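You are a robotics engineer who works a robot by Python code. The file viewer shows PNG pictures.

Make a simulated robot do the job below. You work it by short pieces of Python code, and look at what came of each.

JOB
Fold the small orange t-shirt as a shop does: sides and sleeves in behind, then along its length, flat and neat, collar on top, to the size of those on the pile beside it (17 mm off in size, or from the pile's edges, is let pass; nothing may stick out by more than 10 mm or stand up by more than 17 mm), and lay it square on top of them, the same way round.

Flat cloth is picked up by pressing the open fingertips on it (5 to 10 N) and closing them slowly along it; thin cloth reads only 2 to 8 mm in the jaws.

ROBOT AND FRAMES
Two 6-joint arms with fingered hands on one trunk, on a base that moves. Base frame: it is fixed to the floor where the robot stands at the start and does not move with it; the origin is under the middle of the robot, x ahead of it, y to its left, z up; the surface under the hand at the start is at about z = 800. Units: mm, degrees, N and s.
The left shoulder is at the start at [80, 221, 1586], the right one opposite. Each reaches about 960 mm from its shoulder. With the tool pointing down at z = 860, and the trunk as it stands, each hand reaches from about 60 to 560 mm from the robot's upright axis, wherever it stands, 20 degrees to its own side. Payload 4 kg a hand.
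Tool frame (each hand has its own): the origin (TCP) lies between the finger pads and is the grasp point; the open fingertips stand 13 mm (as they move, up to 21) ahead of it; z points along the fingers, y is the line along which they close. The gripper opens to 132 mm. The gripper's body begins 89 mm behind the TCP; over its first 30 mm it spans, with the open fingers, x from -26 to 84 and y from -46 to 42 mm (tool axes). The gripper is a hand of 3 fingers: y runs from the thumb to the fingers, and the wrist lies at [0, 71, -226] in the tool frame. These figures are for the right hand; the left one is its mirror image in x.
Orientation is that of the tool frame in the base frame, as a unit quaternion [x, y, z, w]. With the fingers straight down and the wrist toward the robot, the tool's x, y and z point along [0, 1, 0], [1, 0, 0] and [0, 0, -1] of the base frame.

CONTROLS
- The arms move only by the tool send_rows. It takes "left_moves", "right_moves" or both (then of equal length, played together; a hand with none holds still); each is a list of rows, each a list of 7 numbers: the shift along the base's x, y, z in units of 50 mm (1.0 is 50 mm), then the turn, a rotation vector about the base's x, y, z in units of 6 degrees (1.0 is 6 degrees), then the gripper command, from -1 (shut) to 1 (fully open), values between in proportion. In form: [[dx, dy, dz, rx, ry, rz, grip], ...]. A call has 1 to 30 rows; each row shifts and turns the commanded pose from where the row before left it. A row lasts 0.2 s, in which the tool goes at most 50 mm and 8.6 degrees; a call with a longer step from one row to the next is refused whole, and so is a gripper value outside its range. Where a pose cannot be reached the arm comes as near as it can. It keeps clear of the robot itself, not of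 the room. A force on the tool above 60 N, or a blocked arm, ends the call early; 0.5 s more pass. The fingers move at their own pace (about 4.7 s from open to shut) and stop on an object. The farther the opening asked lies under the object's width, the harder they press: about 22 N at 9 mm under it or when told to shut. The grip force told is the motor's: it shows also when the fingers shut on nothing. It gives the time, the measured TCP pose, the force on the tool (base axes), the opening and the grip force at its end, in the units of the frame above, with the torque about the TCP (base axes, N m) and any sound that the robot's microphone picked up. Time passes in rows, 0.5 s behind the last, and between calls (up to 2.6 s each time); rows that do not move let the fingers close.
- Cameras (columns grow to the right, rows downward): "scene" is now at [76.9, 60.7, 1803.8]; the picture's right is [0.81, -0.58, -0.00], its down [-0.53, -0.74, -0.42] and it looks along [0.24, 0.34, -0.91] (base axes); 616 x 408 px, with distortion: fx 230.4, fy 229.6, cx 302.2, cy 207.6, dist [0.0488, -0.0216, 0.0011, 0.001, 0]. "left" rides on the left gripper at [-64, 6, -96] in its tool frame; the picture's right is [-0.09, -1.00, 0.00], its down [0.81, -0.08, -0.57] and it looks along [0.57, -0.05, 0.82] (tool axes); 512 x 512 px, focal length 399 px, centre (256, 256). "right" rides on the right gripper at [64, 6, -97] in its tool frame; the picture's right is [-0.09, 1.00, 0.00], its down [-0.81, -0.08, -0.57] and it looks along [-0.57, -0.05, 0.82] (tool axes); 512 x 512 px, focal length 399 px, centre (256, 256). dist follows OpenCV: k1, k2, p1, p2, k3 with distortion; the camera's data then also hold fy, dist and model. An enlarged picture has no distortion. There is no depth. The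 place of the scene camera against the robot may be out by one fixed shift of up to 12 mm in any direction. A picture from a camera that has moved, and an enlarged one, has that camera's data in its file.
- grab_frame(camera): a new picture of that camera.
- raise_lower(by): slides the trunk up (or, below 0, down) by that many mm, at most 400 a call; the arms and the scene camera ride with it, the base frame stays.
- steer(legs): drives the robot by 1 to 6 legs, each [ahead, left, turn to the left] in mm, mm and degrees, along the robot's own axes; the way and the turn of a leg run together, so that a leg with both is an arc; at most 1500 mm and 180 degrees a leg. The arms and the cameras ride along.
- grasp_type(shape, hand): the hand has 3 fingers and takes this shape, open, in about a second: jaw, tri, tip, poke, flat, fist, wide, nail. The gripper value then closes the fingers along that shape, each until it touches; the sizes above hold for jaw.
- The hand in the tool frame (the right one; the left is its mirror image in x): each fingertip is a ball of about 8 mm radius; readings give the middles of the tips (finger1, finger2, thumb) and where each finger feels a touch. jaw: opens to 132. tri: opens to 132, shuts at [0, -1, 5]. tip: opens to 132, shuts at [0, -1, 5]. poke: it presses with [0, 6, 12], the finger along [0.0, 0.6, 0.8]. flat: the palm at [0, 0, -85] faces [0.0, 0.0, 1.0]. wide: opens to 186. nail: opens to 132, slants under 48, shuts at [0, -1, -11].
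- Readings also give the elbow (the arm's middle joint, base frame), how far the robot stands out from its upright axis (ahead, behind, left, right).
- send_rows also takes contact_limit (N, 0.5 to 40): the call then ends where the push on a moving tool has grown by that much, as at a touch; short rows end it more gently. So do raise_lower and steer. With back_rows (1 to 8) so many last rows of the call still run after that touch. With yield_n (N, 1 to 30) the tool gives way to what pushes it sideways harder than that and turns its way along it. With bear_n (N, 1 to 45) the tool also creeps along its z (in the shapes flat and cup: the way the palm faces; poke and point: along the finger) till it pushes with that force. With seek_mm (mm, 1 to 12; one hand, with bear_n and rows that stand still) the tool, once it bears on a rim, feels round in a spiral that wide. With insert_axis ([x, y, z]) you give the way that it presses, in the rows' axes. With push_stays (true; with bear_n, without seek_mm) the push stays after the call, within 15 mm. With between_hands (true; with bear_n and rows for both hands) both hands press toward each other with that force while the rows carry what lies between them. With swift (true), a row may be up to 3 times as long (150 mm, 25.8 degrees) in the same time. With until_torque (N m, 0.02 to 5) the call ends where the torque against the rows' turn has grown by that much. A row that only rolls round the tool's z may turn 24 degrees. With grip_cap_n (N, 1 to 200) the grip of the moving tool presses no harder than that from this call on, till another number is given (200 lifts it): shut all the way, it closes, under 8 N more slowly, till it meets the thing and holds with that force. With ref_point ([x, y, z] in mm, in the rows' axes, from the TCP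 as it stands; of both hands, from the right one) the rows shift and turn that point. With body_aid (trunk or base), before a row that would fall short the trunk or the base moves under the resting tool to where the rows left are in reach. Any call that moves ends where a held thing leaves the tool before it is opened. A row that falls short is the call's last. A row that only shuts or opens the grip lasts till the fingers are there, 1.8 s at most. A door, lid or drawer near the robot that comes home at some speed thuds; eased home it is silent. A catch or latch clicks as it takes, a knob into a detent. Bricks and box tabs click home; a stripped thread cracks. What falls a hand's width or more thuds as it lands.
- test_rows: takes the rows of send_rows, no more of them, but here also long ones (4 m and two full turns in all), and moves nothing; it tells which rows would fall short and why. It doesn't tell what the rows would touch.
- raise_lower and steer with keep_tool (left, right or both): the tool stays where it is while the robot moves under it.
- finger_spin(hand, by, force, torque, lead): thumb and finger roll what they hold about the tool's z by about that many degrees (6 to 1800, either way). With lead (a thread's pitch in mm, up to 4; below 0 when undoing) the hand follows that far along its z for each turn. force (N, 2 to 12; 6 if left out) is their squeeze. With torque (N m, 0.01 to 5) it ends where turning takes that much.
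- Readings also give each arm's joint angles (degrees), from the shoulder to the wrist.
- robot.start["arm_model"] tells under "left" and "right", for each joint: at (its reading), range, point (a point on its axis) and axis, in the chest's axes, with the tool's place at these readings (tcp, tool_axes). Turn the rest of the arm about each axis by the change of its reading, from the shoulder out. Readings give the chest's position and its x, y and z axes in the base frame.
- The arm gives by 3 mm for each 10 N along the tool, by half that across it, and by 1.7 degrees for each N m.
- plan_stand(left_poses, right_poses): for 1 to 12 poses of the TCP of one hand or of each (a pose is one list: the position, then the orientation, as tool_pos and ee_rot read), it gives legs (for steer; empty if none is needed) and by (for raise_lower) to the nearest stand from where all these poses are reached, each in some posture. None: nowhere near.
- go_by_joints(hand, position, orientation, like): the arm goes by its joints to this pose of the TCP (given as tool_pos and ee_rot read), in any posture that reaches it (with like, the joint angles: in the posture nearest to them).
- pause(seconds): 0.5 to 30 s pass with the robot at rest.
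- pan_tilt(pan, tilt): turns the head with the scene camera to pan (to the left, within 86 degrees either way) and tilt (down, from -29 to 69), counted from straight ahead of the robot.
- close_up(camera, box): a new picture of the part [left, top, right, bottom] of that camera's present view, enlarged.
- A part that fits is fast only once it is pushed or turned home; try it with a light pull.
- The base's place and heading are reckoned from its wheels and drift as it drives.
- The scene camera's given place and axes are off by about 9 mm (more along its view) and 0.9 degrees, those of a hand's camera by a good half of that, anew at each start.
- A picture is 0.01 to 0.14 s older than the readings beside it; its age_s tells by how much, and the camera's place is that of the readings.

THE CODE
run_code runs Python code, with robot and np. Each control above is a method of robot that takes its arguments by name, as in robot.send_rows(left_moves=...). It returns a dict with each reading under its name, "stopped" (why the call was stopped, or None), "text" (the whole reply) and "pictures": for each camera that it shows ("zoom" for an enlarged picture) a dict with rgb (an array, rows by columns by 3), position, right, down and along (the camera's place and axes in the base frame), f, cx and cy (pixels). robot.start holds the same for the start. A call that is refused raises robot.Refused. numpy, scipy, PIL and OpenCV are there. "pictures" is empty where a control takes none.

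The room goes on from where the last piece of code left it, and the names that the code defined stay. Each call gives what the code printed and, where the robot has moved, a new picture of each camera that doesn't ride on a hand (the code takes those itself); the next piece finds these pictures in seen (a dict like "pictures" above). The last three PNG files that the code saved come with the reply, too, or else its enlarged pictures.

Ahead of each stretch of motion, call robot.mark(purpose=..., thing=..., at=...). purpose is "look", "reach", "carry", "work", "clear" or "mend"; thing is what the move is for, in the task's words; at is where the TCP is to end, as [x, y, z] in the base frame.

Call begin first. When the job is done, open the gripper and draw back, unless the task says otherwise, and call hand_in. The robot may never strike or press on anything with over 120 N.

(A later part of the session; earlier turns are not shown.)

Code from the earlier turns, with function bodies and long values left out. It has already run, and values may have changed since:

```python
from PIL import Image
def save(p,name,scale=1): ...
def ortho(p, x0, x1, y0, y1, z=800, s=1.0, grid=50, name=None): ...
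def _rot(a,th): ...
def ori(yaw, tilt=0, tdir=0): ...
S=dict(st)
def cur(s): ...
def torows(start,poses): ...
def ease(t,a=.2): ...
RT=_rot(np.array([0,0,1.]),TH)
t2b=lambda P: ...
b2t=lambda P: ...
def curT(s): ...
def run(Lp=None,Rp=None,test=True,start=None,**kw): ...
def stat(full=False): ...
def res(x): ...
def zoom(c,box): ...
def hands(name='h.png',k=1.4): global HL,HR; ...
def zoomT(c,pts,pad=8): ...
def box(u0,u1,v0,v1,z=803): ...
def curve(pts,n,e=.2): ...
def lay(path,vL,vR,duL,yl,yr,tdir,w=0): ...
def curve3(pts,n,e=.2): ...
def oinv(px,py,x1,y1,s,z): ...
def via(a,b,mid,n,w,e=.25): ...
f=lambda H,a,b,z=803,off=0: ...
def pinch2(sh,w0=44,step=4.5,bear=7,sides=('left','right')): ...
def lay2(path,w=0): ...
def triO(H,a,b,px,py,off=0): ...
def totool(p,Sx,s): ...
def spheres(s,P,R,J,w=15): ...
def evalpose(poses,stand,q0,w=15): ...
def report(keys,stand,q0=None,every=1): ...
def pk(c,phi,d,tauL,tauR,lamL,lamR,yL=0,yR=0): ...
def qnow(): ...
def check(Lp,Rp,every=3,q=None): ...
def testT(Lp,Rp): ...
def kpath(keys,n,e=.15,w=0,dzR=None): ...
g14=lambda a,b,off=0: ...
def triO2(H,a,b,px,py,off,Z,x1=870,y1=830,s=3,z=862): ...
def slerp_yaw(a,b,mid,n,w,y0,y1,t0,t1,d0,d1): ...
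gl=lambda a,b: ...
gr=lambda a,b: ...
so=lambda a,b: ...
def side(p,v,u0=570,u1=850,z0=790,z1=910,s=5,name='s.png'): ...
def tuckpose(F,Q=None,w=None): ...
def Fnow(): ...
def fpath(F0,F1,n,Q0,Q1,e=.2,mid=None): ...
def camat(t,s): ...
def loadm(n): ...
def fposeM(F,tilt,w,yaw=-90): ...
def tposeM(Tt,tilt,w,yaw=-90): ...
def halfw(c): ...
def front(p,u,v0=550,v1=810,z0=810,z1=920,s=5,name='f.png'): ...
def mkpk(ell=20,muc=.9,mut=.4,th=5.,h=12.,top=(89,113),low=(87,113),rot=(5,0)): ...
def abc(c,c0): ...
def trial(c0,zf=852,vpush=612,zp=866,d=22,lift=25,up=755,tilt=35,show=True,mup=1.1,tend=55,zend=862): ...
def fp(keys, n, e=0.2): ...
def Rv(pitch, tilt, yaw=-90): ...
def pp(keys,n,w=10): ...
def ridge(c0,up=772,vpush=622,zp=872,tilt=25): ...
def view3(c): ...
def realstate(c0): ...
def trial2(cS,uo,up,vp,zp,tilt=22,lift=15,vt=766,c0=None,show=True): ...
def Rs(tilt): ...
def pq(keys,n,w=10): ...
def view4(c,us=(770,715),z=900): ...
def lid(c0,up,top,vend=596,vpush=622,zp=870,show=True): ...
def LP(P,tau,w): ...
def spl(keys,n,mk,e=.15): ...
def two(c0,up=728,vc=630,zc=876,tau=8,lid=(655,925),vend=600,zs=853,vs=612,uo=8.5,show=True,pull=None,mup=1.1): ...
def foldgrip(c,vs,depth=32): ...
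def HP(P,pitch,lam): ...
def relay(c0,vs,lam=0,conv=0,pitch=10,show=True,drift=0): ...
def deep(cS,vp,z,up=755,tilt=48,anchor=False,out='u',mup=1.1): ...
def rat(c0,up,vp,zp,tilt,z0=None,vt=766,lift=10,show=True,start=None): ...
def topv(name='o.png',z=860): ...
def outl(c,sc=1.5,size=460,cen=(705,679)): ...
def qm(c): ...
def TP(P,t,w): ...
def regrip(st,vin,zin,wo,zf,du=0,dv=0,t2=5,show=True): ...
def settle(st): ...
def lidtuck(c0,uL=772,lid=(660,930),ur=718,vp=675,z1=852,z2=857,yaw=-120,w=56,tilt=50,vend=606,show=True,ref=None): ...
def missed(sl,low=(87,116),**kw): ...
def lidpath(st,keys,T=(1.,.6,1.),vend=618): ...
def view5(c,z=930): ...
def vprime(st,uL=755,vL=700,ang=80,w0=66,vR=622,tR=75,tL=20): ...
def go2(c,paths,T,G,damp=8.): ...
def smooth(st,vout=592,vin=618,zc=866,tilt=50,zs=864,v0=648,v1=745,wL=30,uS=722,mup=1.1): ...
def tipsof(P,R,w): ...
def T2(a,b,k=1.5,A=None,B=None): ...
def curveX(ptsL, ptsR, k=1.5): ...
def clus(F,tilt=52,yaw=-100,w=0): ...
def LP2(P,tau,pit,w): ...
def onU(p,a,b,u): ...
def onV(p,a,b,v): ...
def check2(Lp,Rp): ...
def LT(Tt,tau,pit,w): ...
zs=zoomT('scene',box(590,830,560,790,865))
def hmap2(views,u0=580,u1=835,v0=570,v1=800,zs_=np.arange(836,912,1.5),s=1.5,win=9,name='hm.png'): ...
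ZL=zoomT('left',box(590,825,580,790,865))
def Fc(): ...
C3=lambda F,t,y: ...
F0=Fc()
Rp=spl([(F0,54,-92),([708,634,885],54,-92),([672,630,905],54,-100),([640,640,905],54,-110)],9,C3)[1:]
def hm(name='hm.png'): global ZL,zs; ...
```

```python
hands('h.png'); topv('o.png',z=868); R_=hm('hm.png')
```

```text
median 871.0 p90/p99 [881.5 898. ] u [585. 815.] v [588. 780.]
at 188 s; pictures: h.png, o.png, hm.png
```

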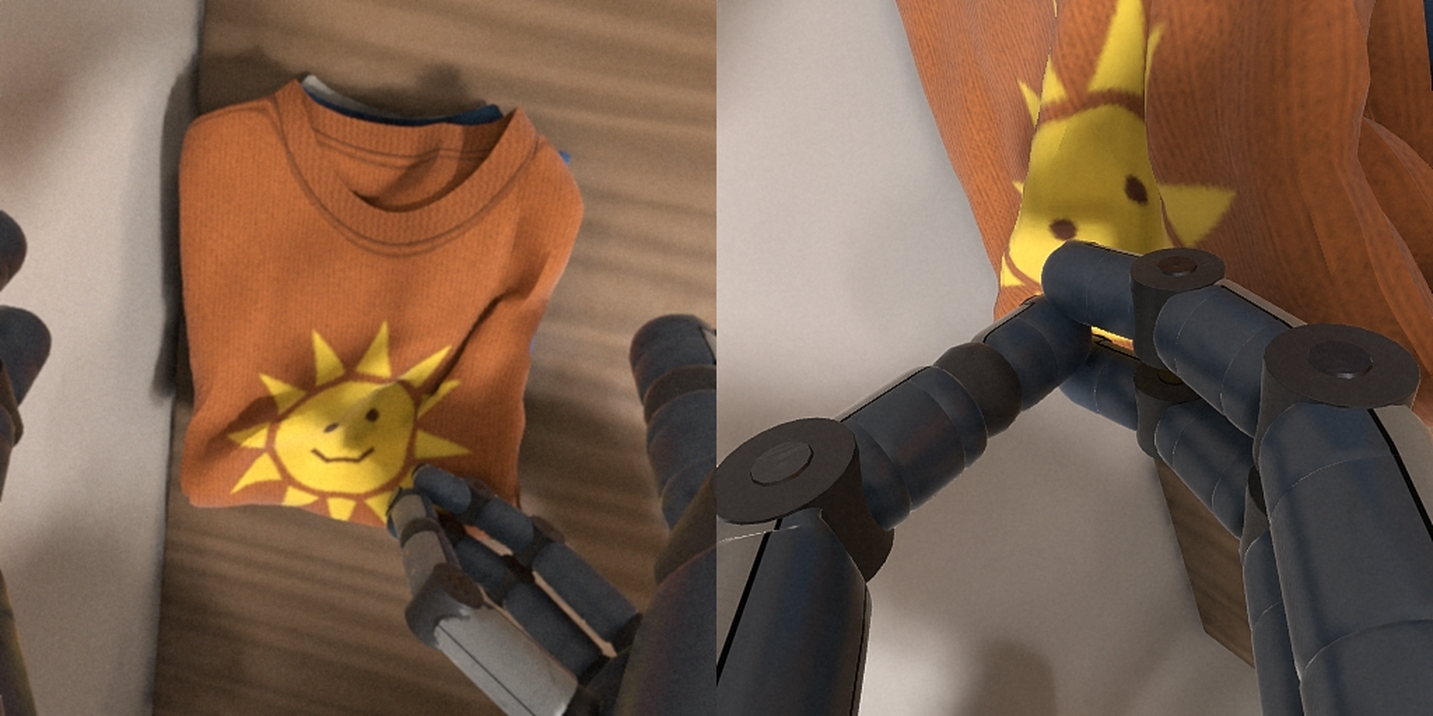

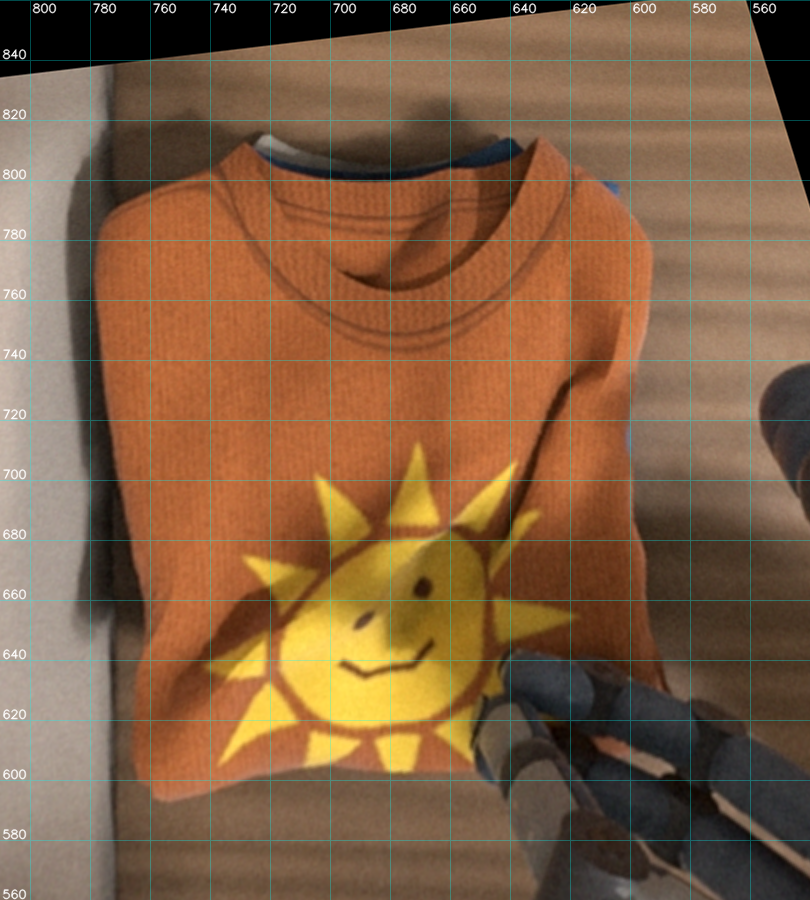

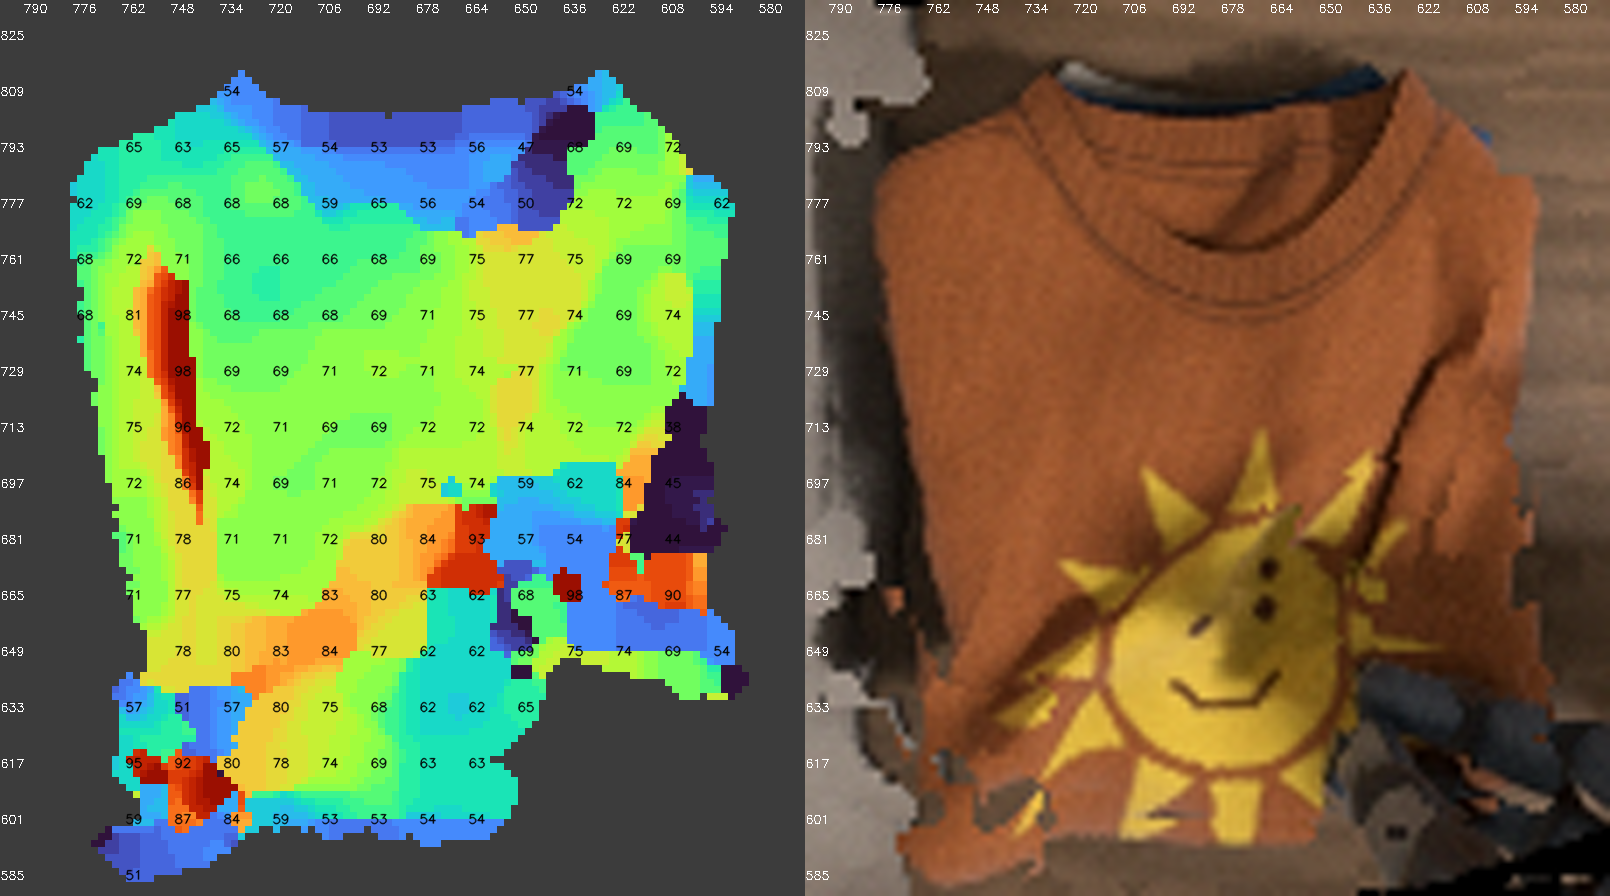

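```python
def tipsL(P,R,w):
    h=w/2+8
    return np.array([P+R@np.array(t) for t in([12,h,5],[-12,h,5],[0,-h-1,4])])
for u in (745,760):
  for (v,tau,pit,w) in [(672,0,10,90),(675,0,10,110),(675,-3,10,100),(668,0,10,90)]:
    L=LP2([u,v,864],tau,pit,w);Rr=clus([632,680,858],54,-110)
    print(u,v,tau,pit,w,tipsL(*L).round().tolist());check2([L],[Rr])
```

```text
745 672 0 10 90 [[734.0, 725.0, 857.0], [758.0, 725.0, 861.0], [746.0, 618.0, 860.0]]
gap, wall, table [44. -3. 44.] [  15.   14.   90.   42. -103.   82.] [-44.   8.  75. 113. -28.  66.]
745 675 0 10 110 [[734.0, 738.0, 857.0], [758.0, 738.0, 861.0], [746.0, 611.0, 860.0]]
gap, wall, table [43. -6. 44.] [  16.   14.   90.   42. -103.   81.] [-44.   8.  75. 113. -28.  66.]
745 675 -3 10 100 [[734.0, 733.0, 860.0], [757.0, 733.0, 864.0], [746.0, 616.0, 857.0]]
gap, wall, table [45.  6. 44.] [  14.   14.   91.   39. -103.   82.] [-44.   8.  75. 113. -28.  66.]
745 668 0 10 90 [[734.0, 721.0, 857.0], [758.0, 721.0, 861.0], [746.0, 614.0, 860.0]]
gap, wall, table [43.  1. 44.] [  15.   14.   90.   42. -103.   82.] [-44.   8.  75. 113. -28.  66.]
760 672 0 10 90 [[749.0, 725.0, 857.0], [773.0, 725.0, 861.0], [761.0, 618.0, 860.0]]
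gap, wall, table [58. -3. 44.] [  15.   16.   87.   42. -102.   81.] [-44.   8.  75. 113. -28.  66.]
760 675 0 10 110 [[749.0, 738.0, 857.0], [773.0, 738.0, 861.0], [761.0, 611.0, 860.0]]
gap, wall, table [57. -6. 44.] [  15.   17.   87.   42. -102.   81.] [-44.   8.  75. 113. -28.  66.]
760 675 -3 10 100 [[749.0, 733.0, 860.0], [772.0, 733.0, 864.0], [761.0, 616.0, 857.0]]
gap, wall, table [59.  6. 44.] [  14.   16.   88.   39. -102.   82.] [-44.   8.  75. 113. -28.  66.]
760 668 0 10 90 [[749.0, 721.0, 857.0], [773.0, 721.0, 861.0], [761.0, 614.0, 860.0]]
gap, wall, table [57.  1. 44.] [  14.   16.   87.   42. -102.   82.] [-44.   8.  75. 113. -28.  66.]
at 188 s; pictures: none, as the robot has not moved
```

```python
robot.mark(purpose='work',thing='orange t-shirt: smooth and square it on the pile',at=t2b(np.array([742,666,864.])).tolist())
P0=curT('left')[0];F0=Fc()
Lp=spl([(P0,-10,20,129),([740,668,940],-5,11,95),([742,666,886],-2,7,80)],8,LP2)[1:]
Rp=spl([(F0,54,-110),([634,668,898],54,-110),([632,680,880],54,-110)],8,C3)[1:]
Ld=[LP2([742,666,z],-2,7,80) for z in(881,876,872,868,865)]
Rd=[clus([632,680,z],54,-110) for z in(875,870,865,861,858)]
w_=check2(Lp+Ld,Rp+Rd)
print(tipsL(*Ld[-1]).round(1))
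if w_[0]>10 and w_[1]>4:
    run(Lp,Rp); stat()
    run(Ld,Rd,contact_limit=7); stat()
    hands()
```

```text
gap, wall, table [37. 11. 44.] [  14.   15.   90.   40. -104.   85.] [-44.   8.  75. 113. -28.  66.]
[[730.5 714.1 860.2]
 [754.3 714.1 863.2]
 [742.7 617.2 859.3]]
t 190.9 stopped None
left [741.1 665.9 886.4] yaw 90.1 z [ 0.12  0.04 -0.99] F [-0.6  0.1  0.5] w 79.8 gf 0.1 q [  13.   15.   94.   40. -108.   87.]
   tips [[753.5, 713.5, 884.8], [729.7, 714.9, 881.6], [741.3, 617.5, 880.8]] {}
right [632.2 680.8 890. ] yaw -110.0 z [ 0.28  0.76 -0.58] F [ 0.7 -0.6  0.4] w 0.0 gf 9.9 q [-44.   6.  80. 106. -27.  74.]
   tips [[644.0, 677.3, 884.4], [621.9, 687.1, 884.6], [632.3, 682.8, 889.9]] {}
t 192.5 stopped None
left [742.6 665.4 866.1] yaw 90.1 z [ 0.12  0.03 -0.99] F [-0.3  0.   2.6] w 79.6 gf 0.1 q [  13.   15.   91.   40. -105.   85.]
   tips [[755.0, 713.0, 864.0], [731.2, 714.3, 860.8], [742.7, 616.9, 861.0]] {}
right [632.3 680.5 867.9] yaw -109.7 z [ 0.28  0.76 -0.59] F [0.8 0.1 1.5] w 0.0 gf 10.0 q [-44.   7.  76. 112. -28.  68.]
   tips [[644.1, 677.0, 862.3], [622.0, 686.7, 862.4], [632.4, 682.5, 867.8]] {}
at 193 s; pictures: scene, h.png
```

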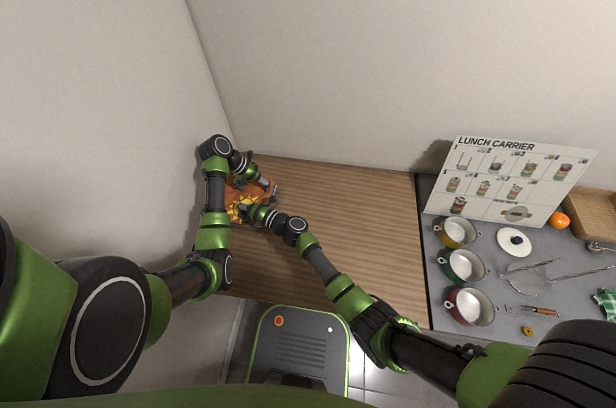

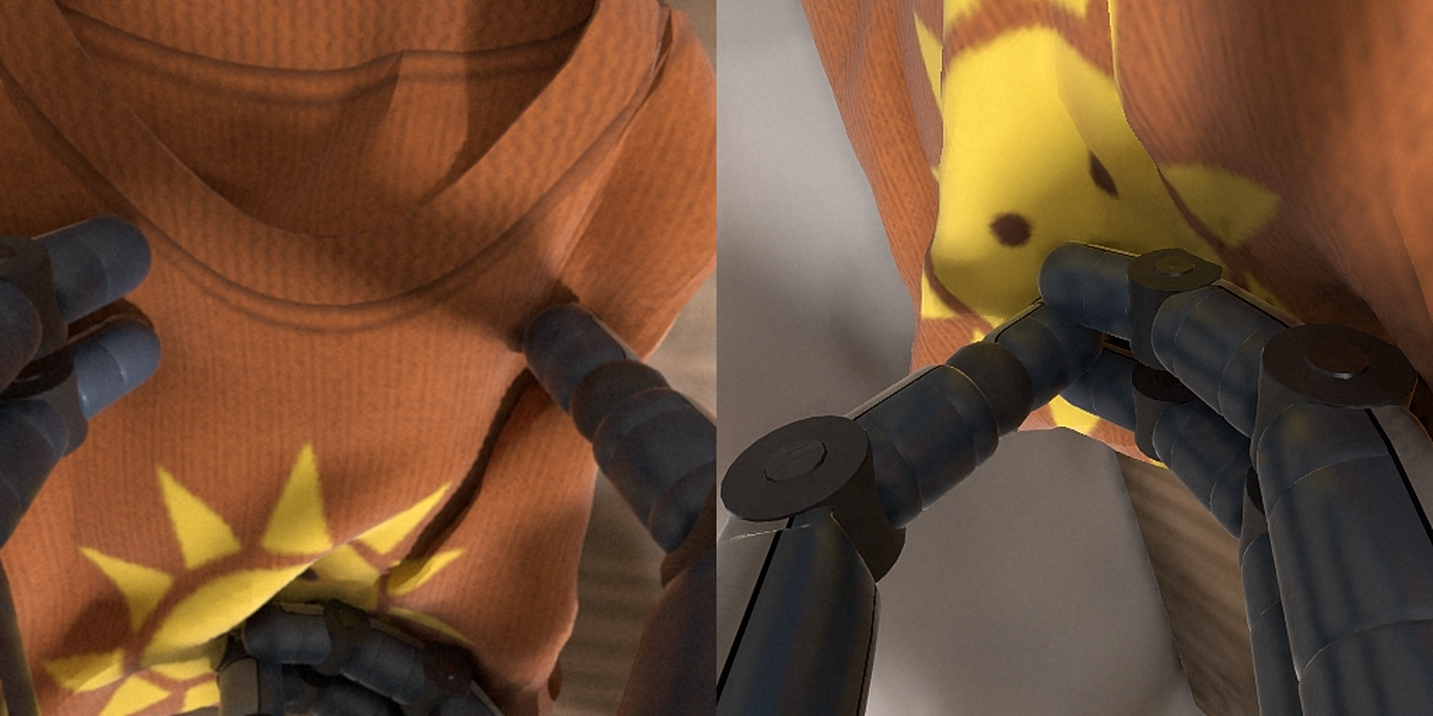

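```python
run([LP2([742,666,z],-2,7,80) for z in(863.5,862.5)],[clus([632,680,z],54,-110) for z in(856,854.5)],contact_limit=8); stat()
Rz=lambda a:_rot(np.array([0,0,1.]),np.radians(a))
def LPy(P,tau,pit,w,dy):
    a=LP2(P,tau,pit,w);return (a[0],Rz(dy)@a[1],w)
n=6
Lp=[LPy(np.array([742,666,862.5])+k*np.array([3.5,-5.5,0]),-2,7,80,-3*k) for k in [float(ease(i/n,.15)) for i in range(1,n+1)]]
Rp=[clus(np.array([632,680,854.5])+k*np.array([-6,2,0]),54,-110-2*k) for k in [float(ease(i/n,.15)) for i in range(1,n+1)]]
fl=b2t(S['left_force'])[2];fr=b2t(S['right_force'])[2]
if 2.5<fl<12 and 2<fr<12:
    run(Lp,Rp);stat()
hands()
```

```text
t 196.2 stopped None
left [742.1 665.6 864.2] yaw 90.5 z [ 0.12  0.04 -0.99] F [ 0.8 -1.2  5.8] w 80.0 gf 0.0 q [  13.   15.   91.   40. -104.   85.]
   tips [[754.1, 713.3, 862.5], [730.3, 714.5, 859.4], [742.5, 617.2, 858.6]] {}
right [632.2 680.5 865.7] yaw -110.1 z [ 0.27  0.76 -0.59] F [ 0.3 -0.9  5.7] w 0.0 gf 10.4 q [-44.   7.  75. 113. -28.  66.]
   tips [[644.5, 678.2, 861.0], [620.7, 685.9, 860.7], [632.2, 682.5, 865.6]] {}
t 198.2 stopped None
left [744.1 661.8 863.1] yaw 87.5 z [ 0.12  0.03 -0.99] F [-3.2  1.9  7.9] w 80.2 gf 0.1 q [  13.   15.   90.   40. -106.   83.]
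   tips [[758.6, 709.1, 861.8], [735.2, 712.7, 858.3], [742.7, 613.6, 856.8]] {}
right [627.2 682.8 864.4] yaw -111.7 z [ 0.31  0.75 -0.59] F [ 4.4 -1.   6.8] w 0.0 gf 9.9 q [-46.   6.  76. 116. -25.  63.]
   tips [[639.5, 680.0, 859.8], [616.0, 688.6, 859.3], [627.3, 684.8, 864.3]] {}
at 199 s; pictures: scene, h.png
```

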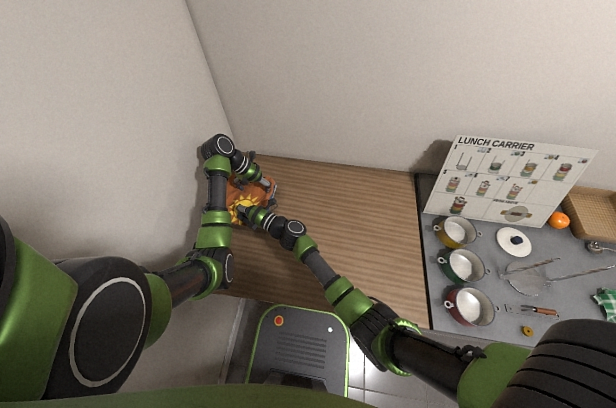

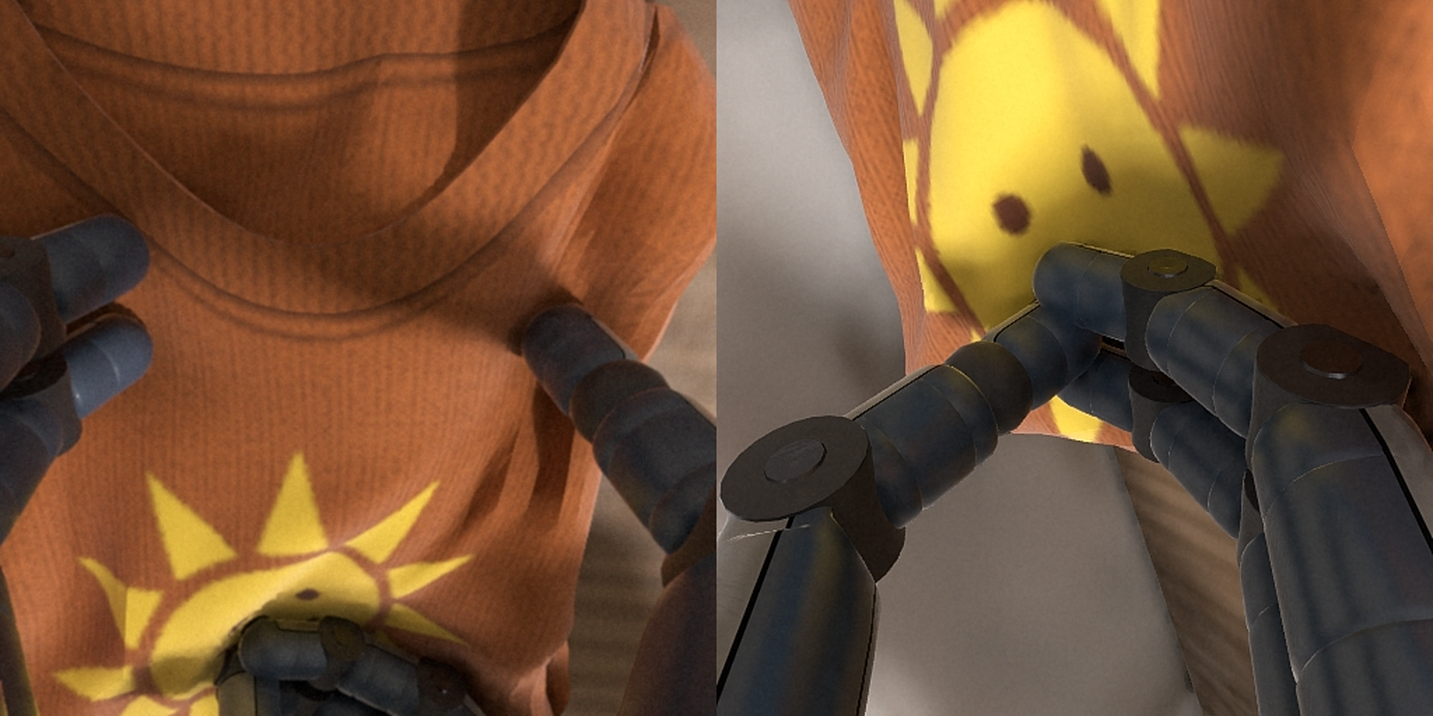

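```python
P0=np.array([745.5,660.5,862.5]);F0=np.array([626,682,854.5])
Lp=spl([(P0,-2,7,80,-3),([745,661,885],-2,7,80,-3),([740,668,960],-7,14,105,-1),([736,673,1022],-10,20,129,0)],10,LPy)[1:]
Rp=spl([(F0,54,-112),([626,682,878],54,-112),([624,655,905],54,-111),([622,600,915],54,-110)],10,C3)[1:]
w_=check2(Lp,Rp)
if w_[0]>10 and w_[1]>4:
    run(Lp,Rp);stat()
    hands('h.png'); topv('o.png',z=866); R_=hm('hm.png')
```

```text
gap, wall, table [47. 15. 46.] [  12.   15.  117.   37. -114.   94.] [-36.  -3.  97.  91. -34.  91.]
t 203.8 stopped None
left [ 737.7  672.  1018.8] yaw 93.3 z [ 0.34  0.17 -0.93] F [-1.  -0.4 -0.6] w 129.6 gf 0.1 q [  12.   15.  118.   37. -114.   94.]
   tips [[746.5, 745.0, 1030.3], [724.1, 745.4, 1021.6], [743.1, 599.9, 1002.9]] {}
right [621.5 600.6 921.7] yaw -110.6 z [ 0.27  0.76 -0.58] F [ 0.5  0.1 -0.9] w 0.0 gf 2.6 q [-36.  -4.  97.  93. -34.  90.]
   tips [[633.5, 597.7, 915.5], [610.8, 606.3, 916.3], [623.0, 604.4, 922.2]] {}
median 868.0 p90/p99 [877.  896.5] u [585. 817.] v [588. 780.]
at 204 s; pictures: scene, h.png, o.png, hm.png
```

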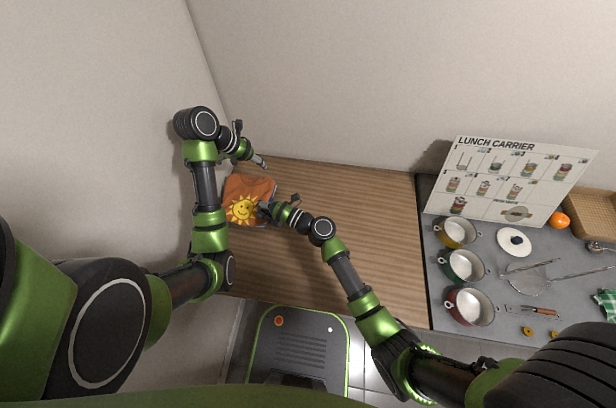

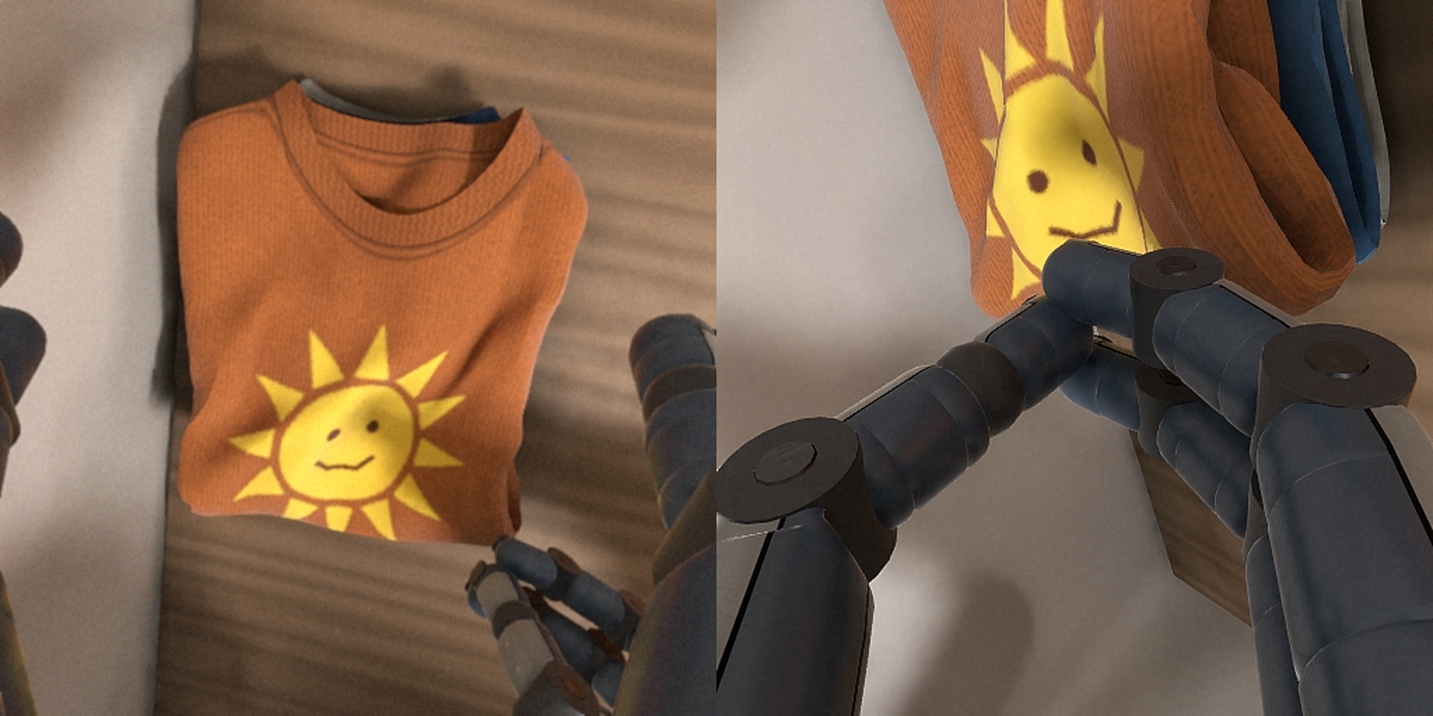

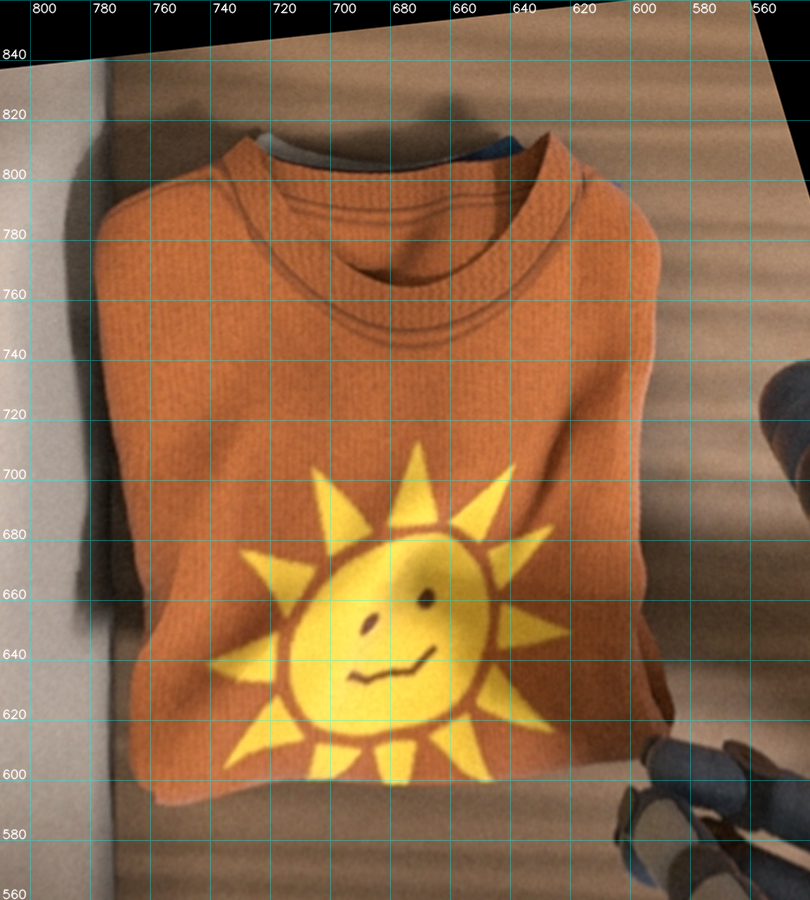

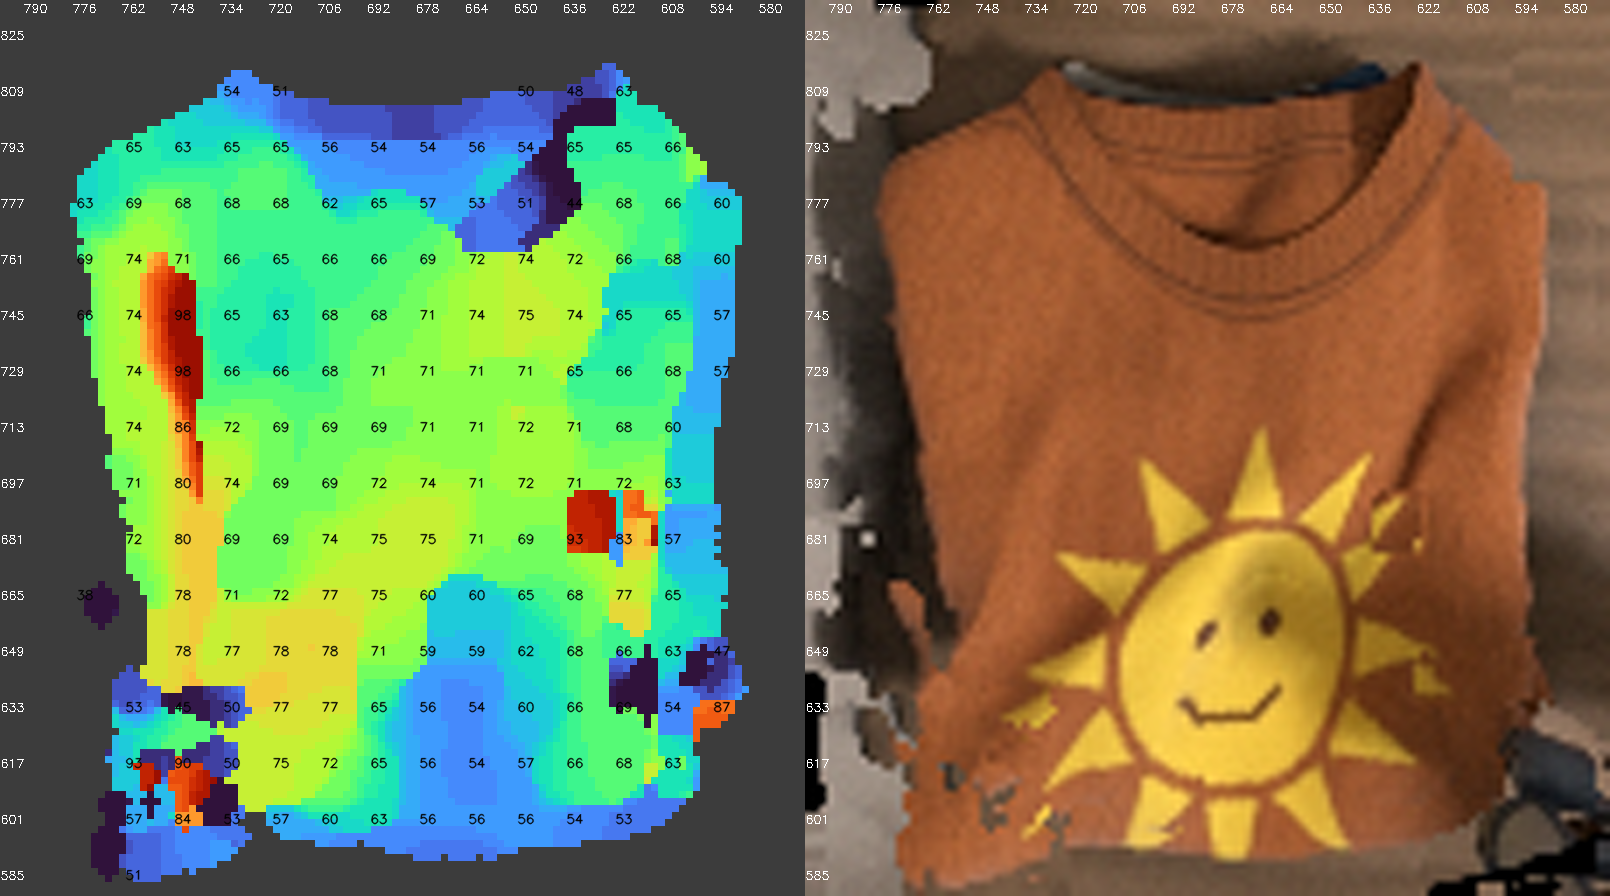

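```python
for nm,p in (('L',HL),('R',HR),('S',zs)): print(nm,np.round(p['position'],1))
save(zs,'s.png',1.6)
ZR=zoom('right',[200,0,512,312]); save(ZR,'r.png',1.6)
ims=[ortho(zs,560,860,540,810,z=z,s=2.5,grid=20,name='t%d.png'%z) for z in(835,852)]
Image.fromarray(np.hstack([np.array(Image.open('t835.png')),np.array(Image.open('t852.png'))])).save('so.png')
save(zs,'s.png',1.6);save(ZR,'r.png',1.6);Image.open('so.png').save('so2.png')
```

```text
L [ 763.1  659.3 1129.8]
R [652.6 500.2 971.8]
S [ 288.3  412.1 1613.6]
at 204 s; pictures: s.png, r.png, so2.png
```

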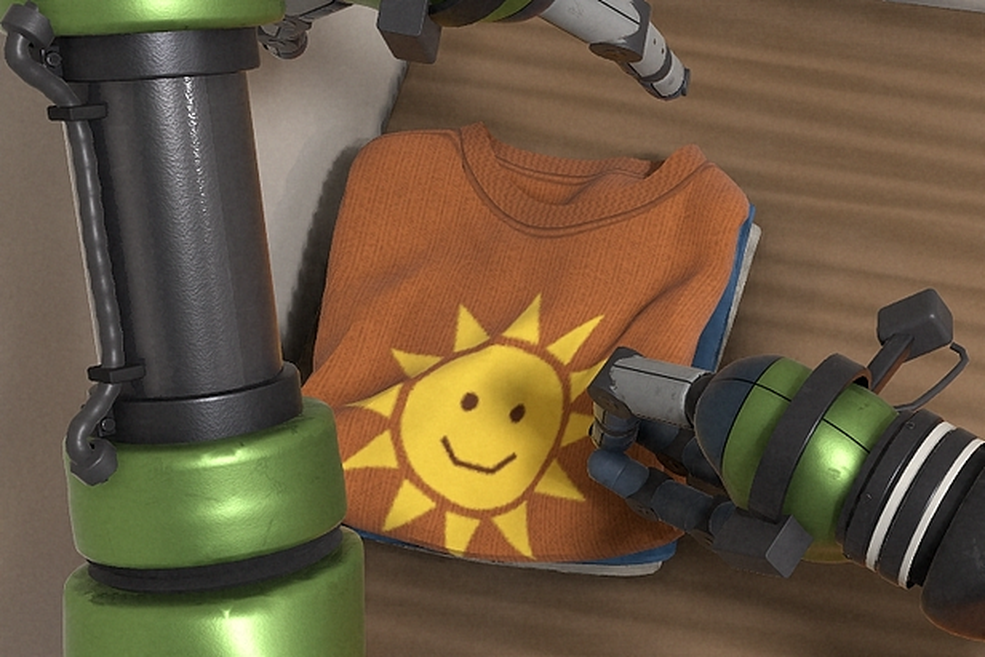

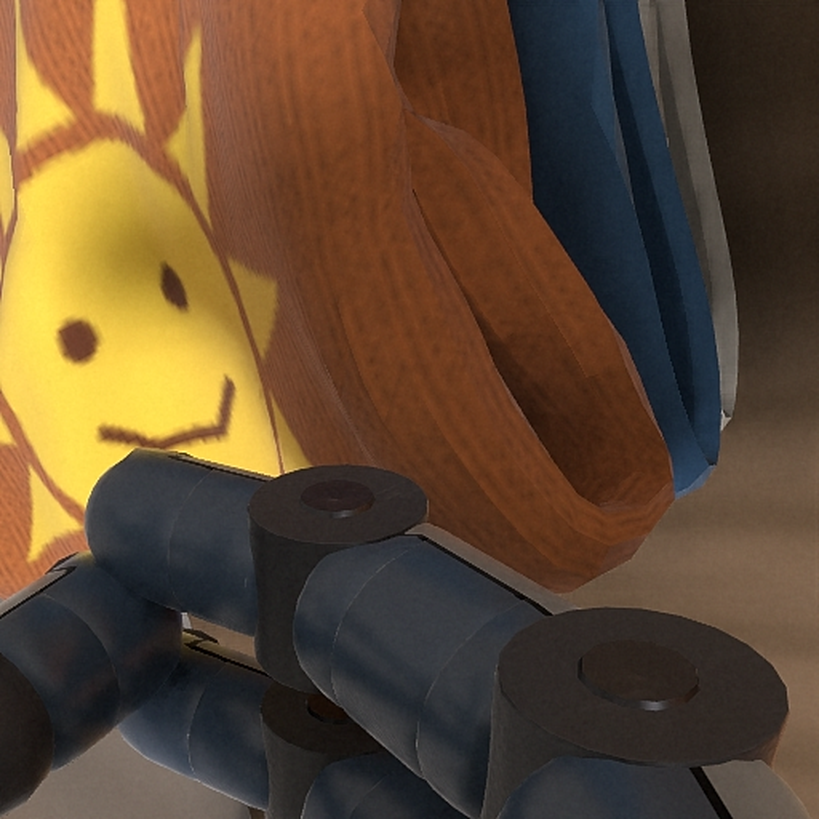

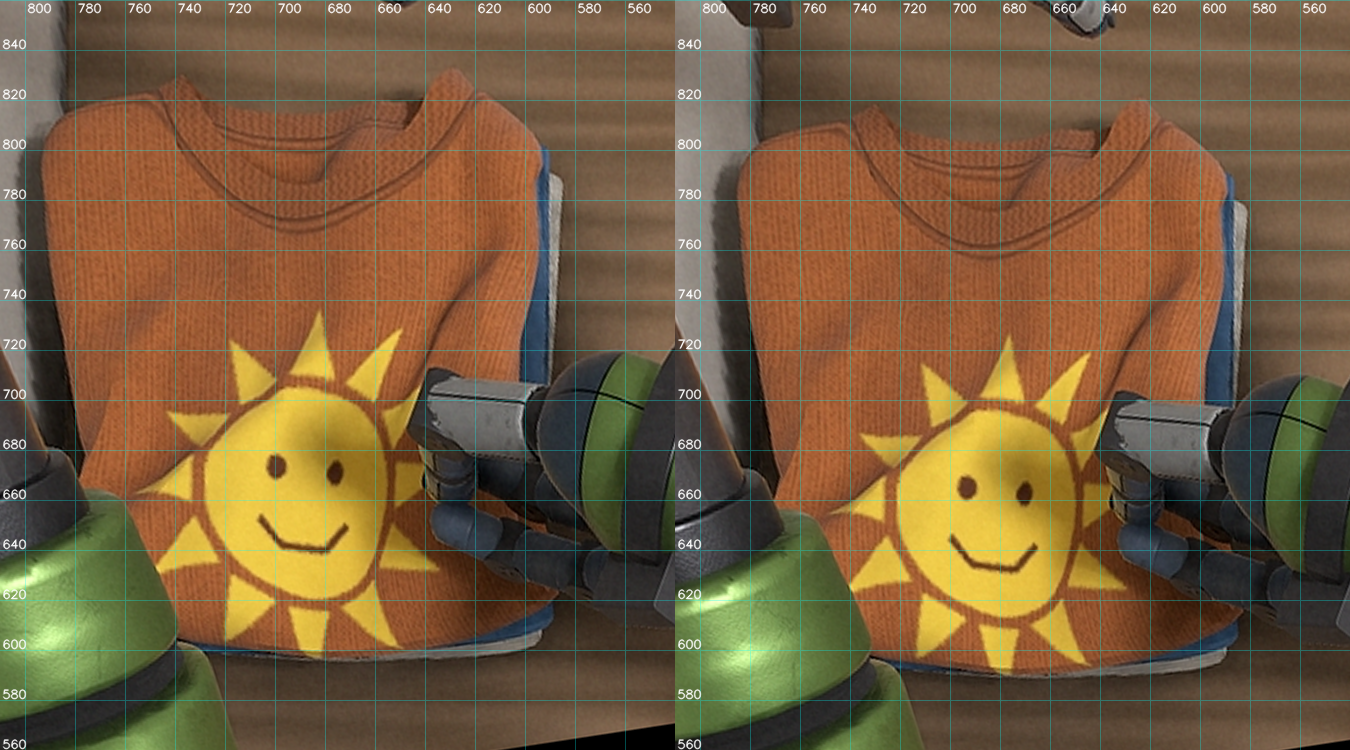

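```python
robot.mark(purpose='work',thing='orange t-shirt: press flat and slide square on the pile',at=t2b(np.array([757,750,868.])).tolist())
P0=curT('left')[0];F0=Fc()
n=14
Lp=spl([(P0,-10,20,129),([748,712,965],-18,15,0),([756,744,915],-24,9,0),([757,750,895],-25,8,0)],n,LP2)[1:]
Lp=[(P,R,0) for P,R,w in Lp]
Rp=spl([(F0,54,-110),([632,660,915],54,-110),([642,715,908],54,-110),([644,724,890],54,-110)],n,C3)[1:]
Ld=[LP2([757,750,z],-25,8,0) for z in(888,882,876,872,869)]
Rd=[clus([644,724,z],54,-110) for z in(881,873,866,861,857)]
w_=check2([(P,R,max(0,129-i*5.5)) for i,(P,R,w) in enumerate(Lp)]+Ld,Rp+Rd)
t=robot.test_rows(left_moves=torows(cur('left'),[(t2b(P),RT@Q,w) for P,Q,w in Lp+Ld]),right_moves=torows(cur('right'),[(t2b(P),RT@Q,w) for P,Q,w in Rp+Rd]));print(t['text'][:400])
```

```text
gap, wall, table [46. -0. 43.] [  12.   17.   89.   17. -101.   81.] [-47.  15.  65. 120. -27.  59.]
every row is in reach
left fingertips at the last pose, as now bent (base frame): [[364.0, 1060.0, 896.0], [342.0, 1050.0, 893.0], [415.0, 936.0, 834.0]]
right fingertips at the last pose, as now bent (base frame): [[304.0, 927.0, 860.0], [280.0, 925.0, 860.0], [291.0, 928.0, 867.0]]
at 204 s; pictures: scene
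```

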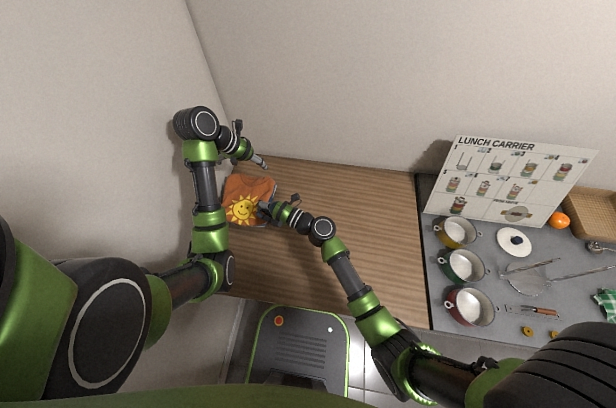

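```python
n=22
Lp=spl([(P0,-10,20,129),([748,705,970],-18,15,0),([756,742,918],-25,9,0),([757,750,895],-26,8,0)],n,LP2)[1:]
Lp=[(P,R,0) for P,R,w in Lp]
Rp=spl([(F0,54,-110),([632,660,915],54,-110),([642,715,908],54,-110),([644,724,890],54,-110)],n,C3)[1:]
Ld=[LP2([757,750,z],-26,8,0) for z in(888,882,876,872,869)]
w_=check2([(P,R,max(0,129-i*5.3)) for i,(P,R,w) in enumerate(Lp)]+Ld,Rp+Rd)
if w_[0]>10 and w_[1]>5:
    run(Lp,Rp,grip_cap_n=10);stat()
    if S['left_grip_width']<25:
        run(Ld,Rd,contact_limit=8);stat()
    hands()
```

```text
gap, wall, table [44. 17. 43.] [  12.   16.   89.   16. -101.   81.] [-47.  15.  65. 120. -27.  59.]
t 208.8 stopped None
left [756.9 750.8 894.7] yaw 93.7 z [ 0.13  0.43 -0.89] F [-0.6 -0.3  0.2] w 0.0 gf 10.2 q [  12.   16.   94.   16. -105.   82.]
   tips [[769.4, 757.5, 893.5], [746.0, 756.8, 889.8], [758.1, 746.9, 888.6]] {}
right [643.8 725.3 899.4] yaw -109.6 z [ 0.28  0.76 -0.59] F [ 0.8 -0.5 -0.3] w 0.0 gf 3.1 q [-47.  12.  74. 108. -24.  72.]
   tips [[654.9, 721.5, 892.9], [633.0, 730.6, 892.0], [644.6, 728.7, 901.0]] {}
t 211.3 stopped stopped in row 5 (right hand): the force on the tool changed by as much as was asked; the commanded pose now lies on the row's line, as far along as the tool got
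left [756.8 749.4 869.4] yaw 94.1 z [ 0.13  0.44 -0.89] F [-0.8  0.   0.5] w 0.0 gf 10.2 q [  11.   16.   91.   15. -101.   82.]
   tips [[768.1, 753.4, 868.0], [745.9, 753.2, 865.3], [757.3, 746.3, 864.8]] {}
right [644.5 724.7 870.9] yaw -110.7 z [ 0.27  0.76 -0.59] F [-0.5 -2.   4.1] w 0.0 gf 10.6 q [-47.  14.  68. 118. -26.  61.]
   tips [[656.7, 722.5, 865.4], [633.6, 730.2, 866.5], [645.5, 727.4, 871.1]] {}
at 212 s; pictures: scene, h.png
```

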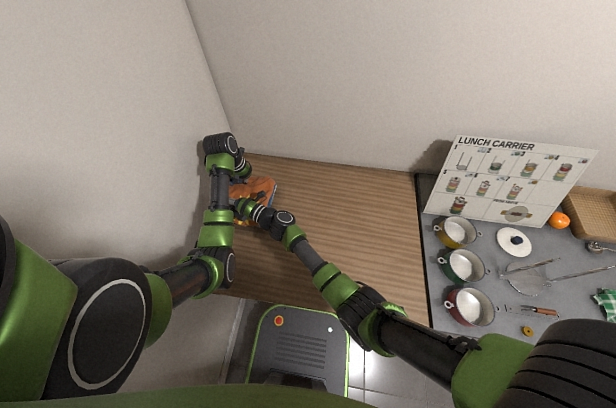

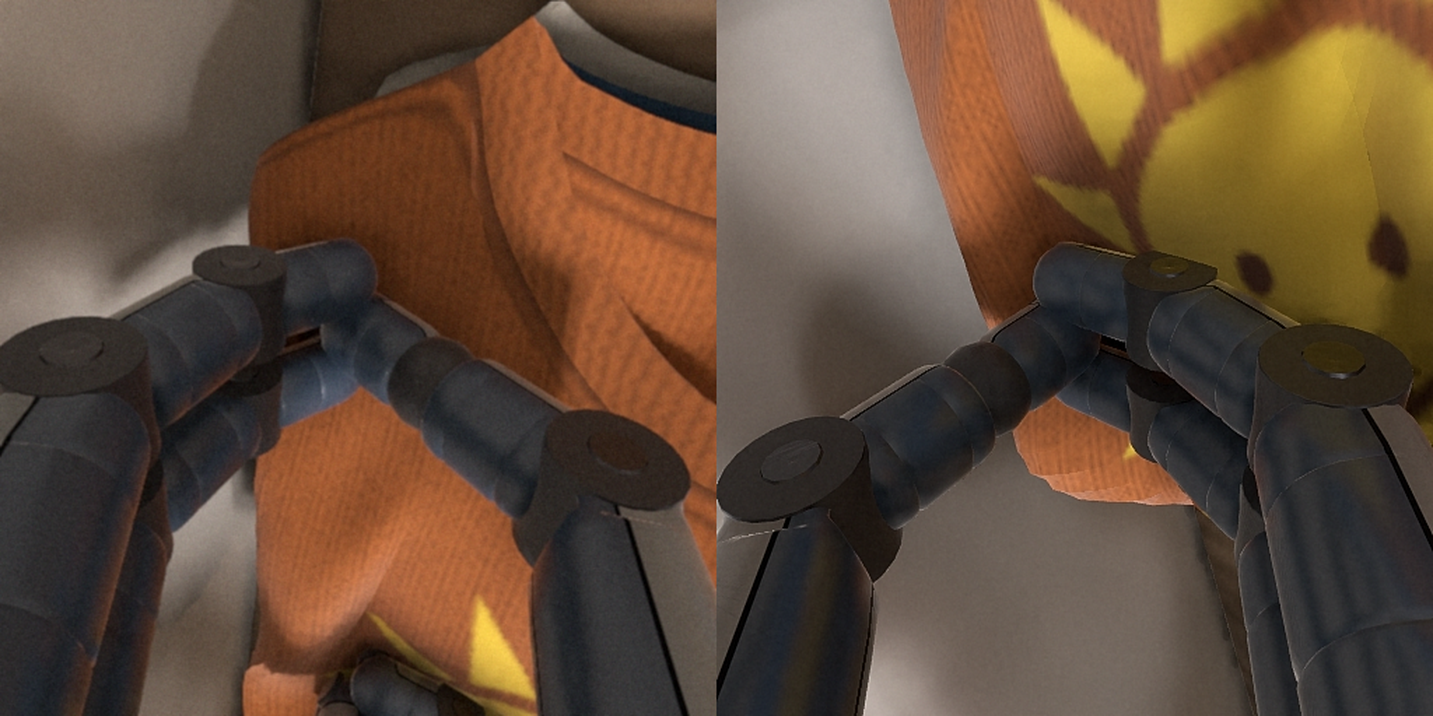

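```python
run([LP2([757,750,z],-26,8,0) for z in(866.5,864.5,863)],None,contact_limit=5);stat()
PL=curT('left')[0].copy();PR,QR=curT('right');PR=PR.copy()
fl=b2t(S['left_force'])[2];fr=b2t(S['right_force'])[2]
if 2.5<fl<10 and 2.5<fr<10:
    n=6;ks=[float(ease(i/n,.15)) for i in range(1,n+1)]
    Lp=[LP2(PL+[0,0,-.7]+k*np.array([7.5,-7.5,0]),-26,8,0) for k in ks]
    Rp=[(PR+[0,0,-.7]+k*np.array([8,0,0]),ori(-110,54,70),0) for k in ks]
    run(Lp,Rp);stat()
hands(); save(zoomT('scene',box(585,830,570,795,865)),'s.png',1.5)
```

```text
t 214.9 stopped None
left [757.2 749.9 864.1] yaw 93.4 z [ 0.12  0.44 -0.89] F [-0.6  0.3  2.1] w 0.0 gf 10.1 q [  11.   16.   90.   15. -101.   81.]
   tips [[768.5, 753.7, 862.6], [746.3, 753.7, 860.2], [757.7, 746.8, 859.5]] {}
right [644.3 724.3 870.9] yaw -110.6 z [ 0.27  0.76 -0.59] F [-0.3 -1.5  4.6] w 0.0 gf 10.1 q [-47.  14.  68. 118. -26.  61.]
   tips [[656.6, 722.2, 865.4], [633.4, 729.8, 866.5], [645.3, 727.1, 871.1]] {}
at 216 s; pictures: scene, h.png, s.png
```

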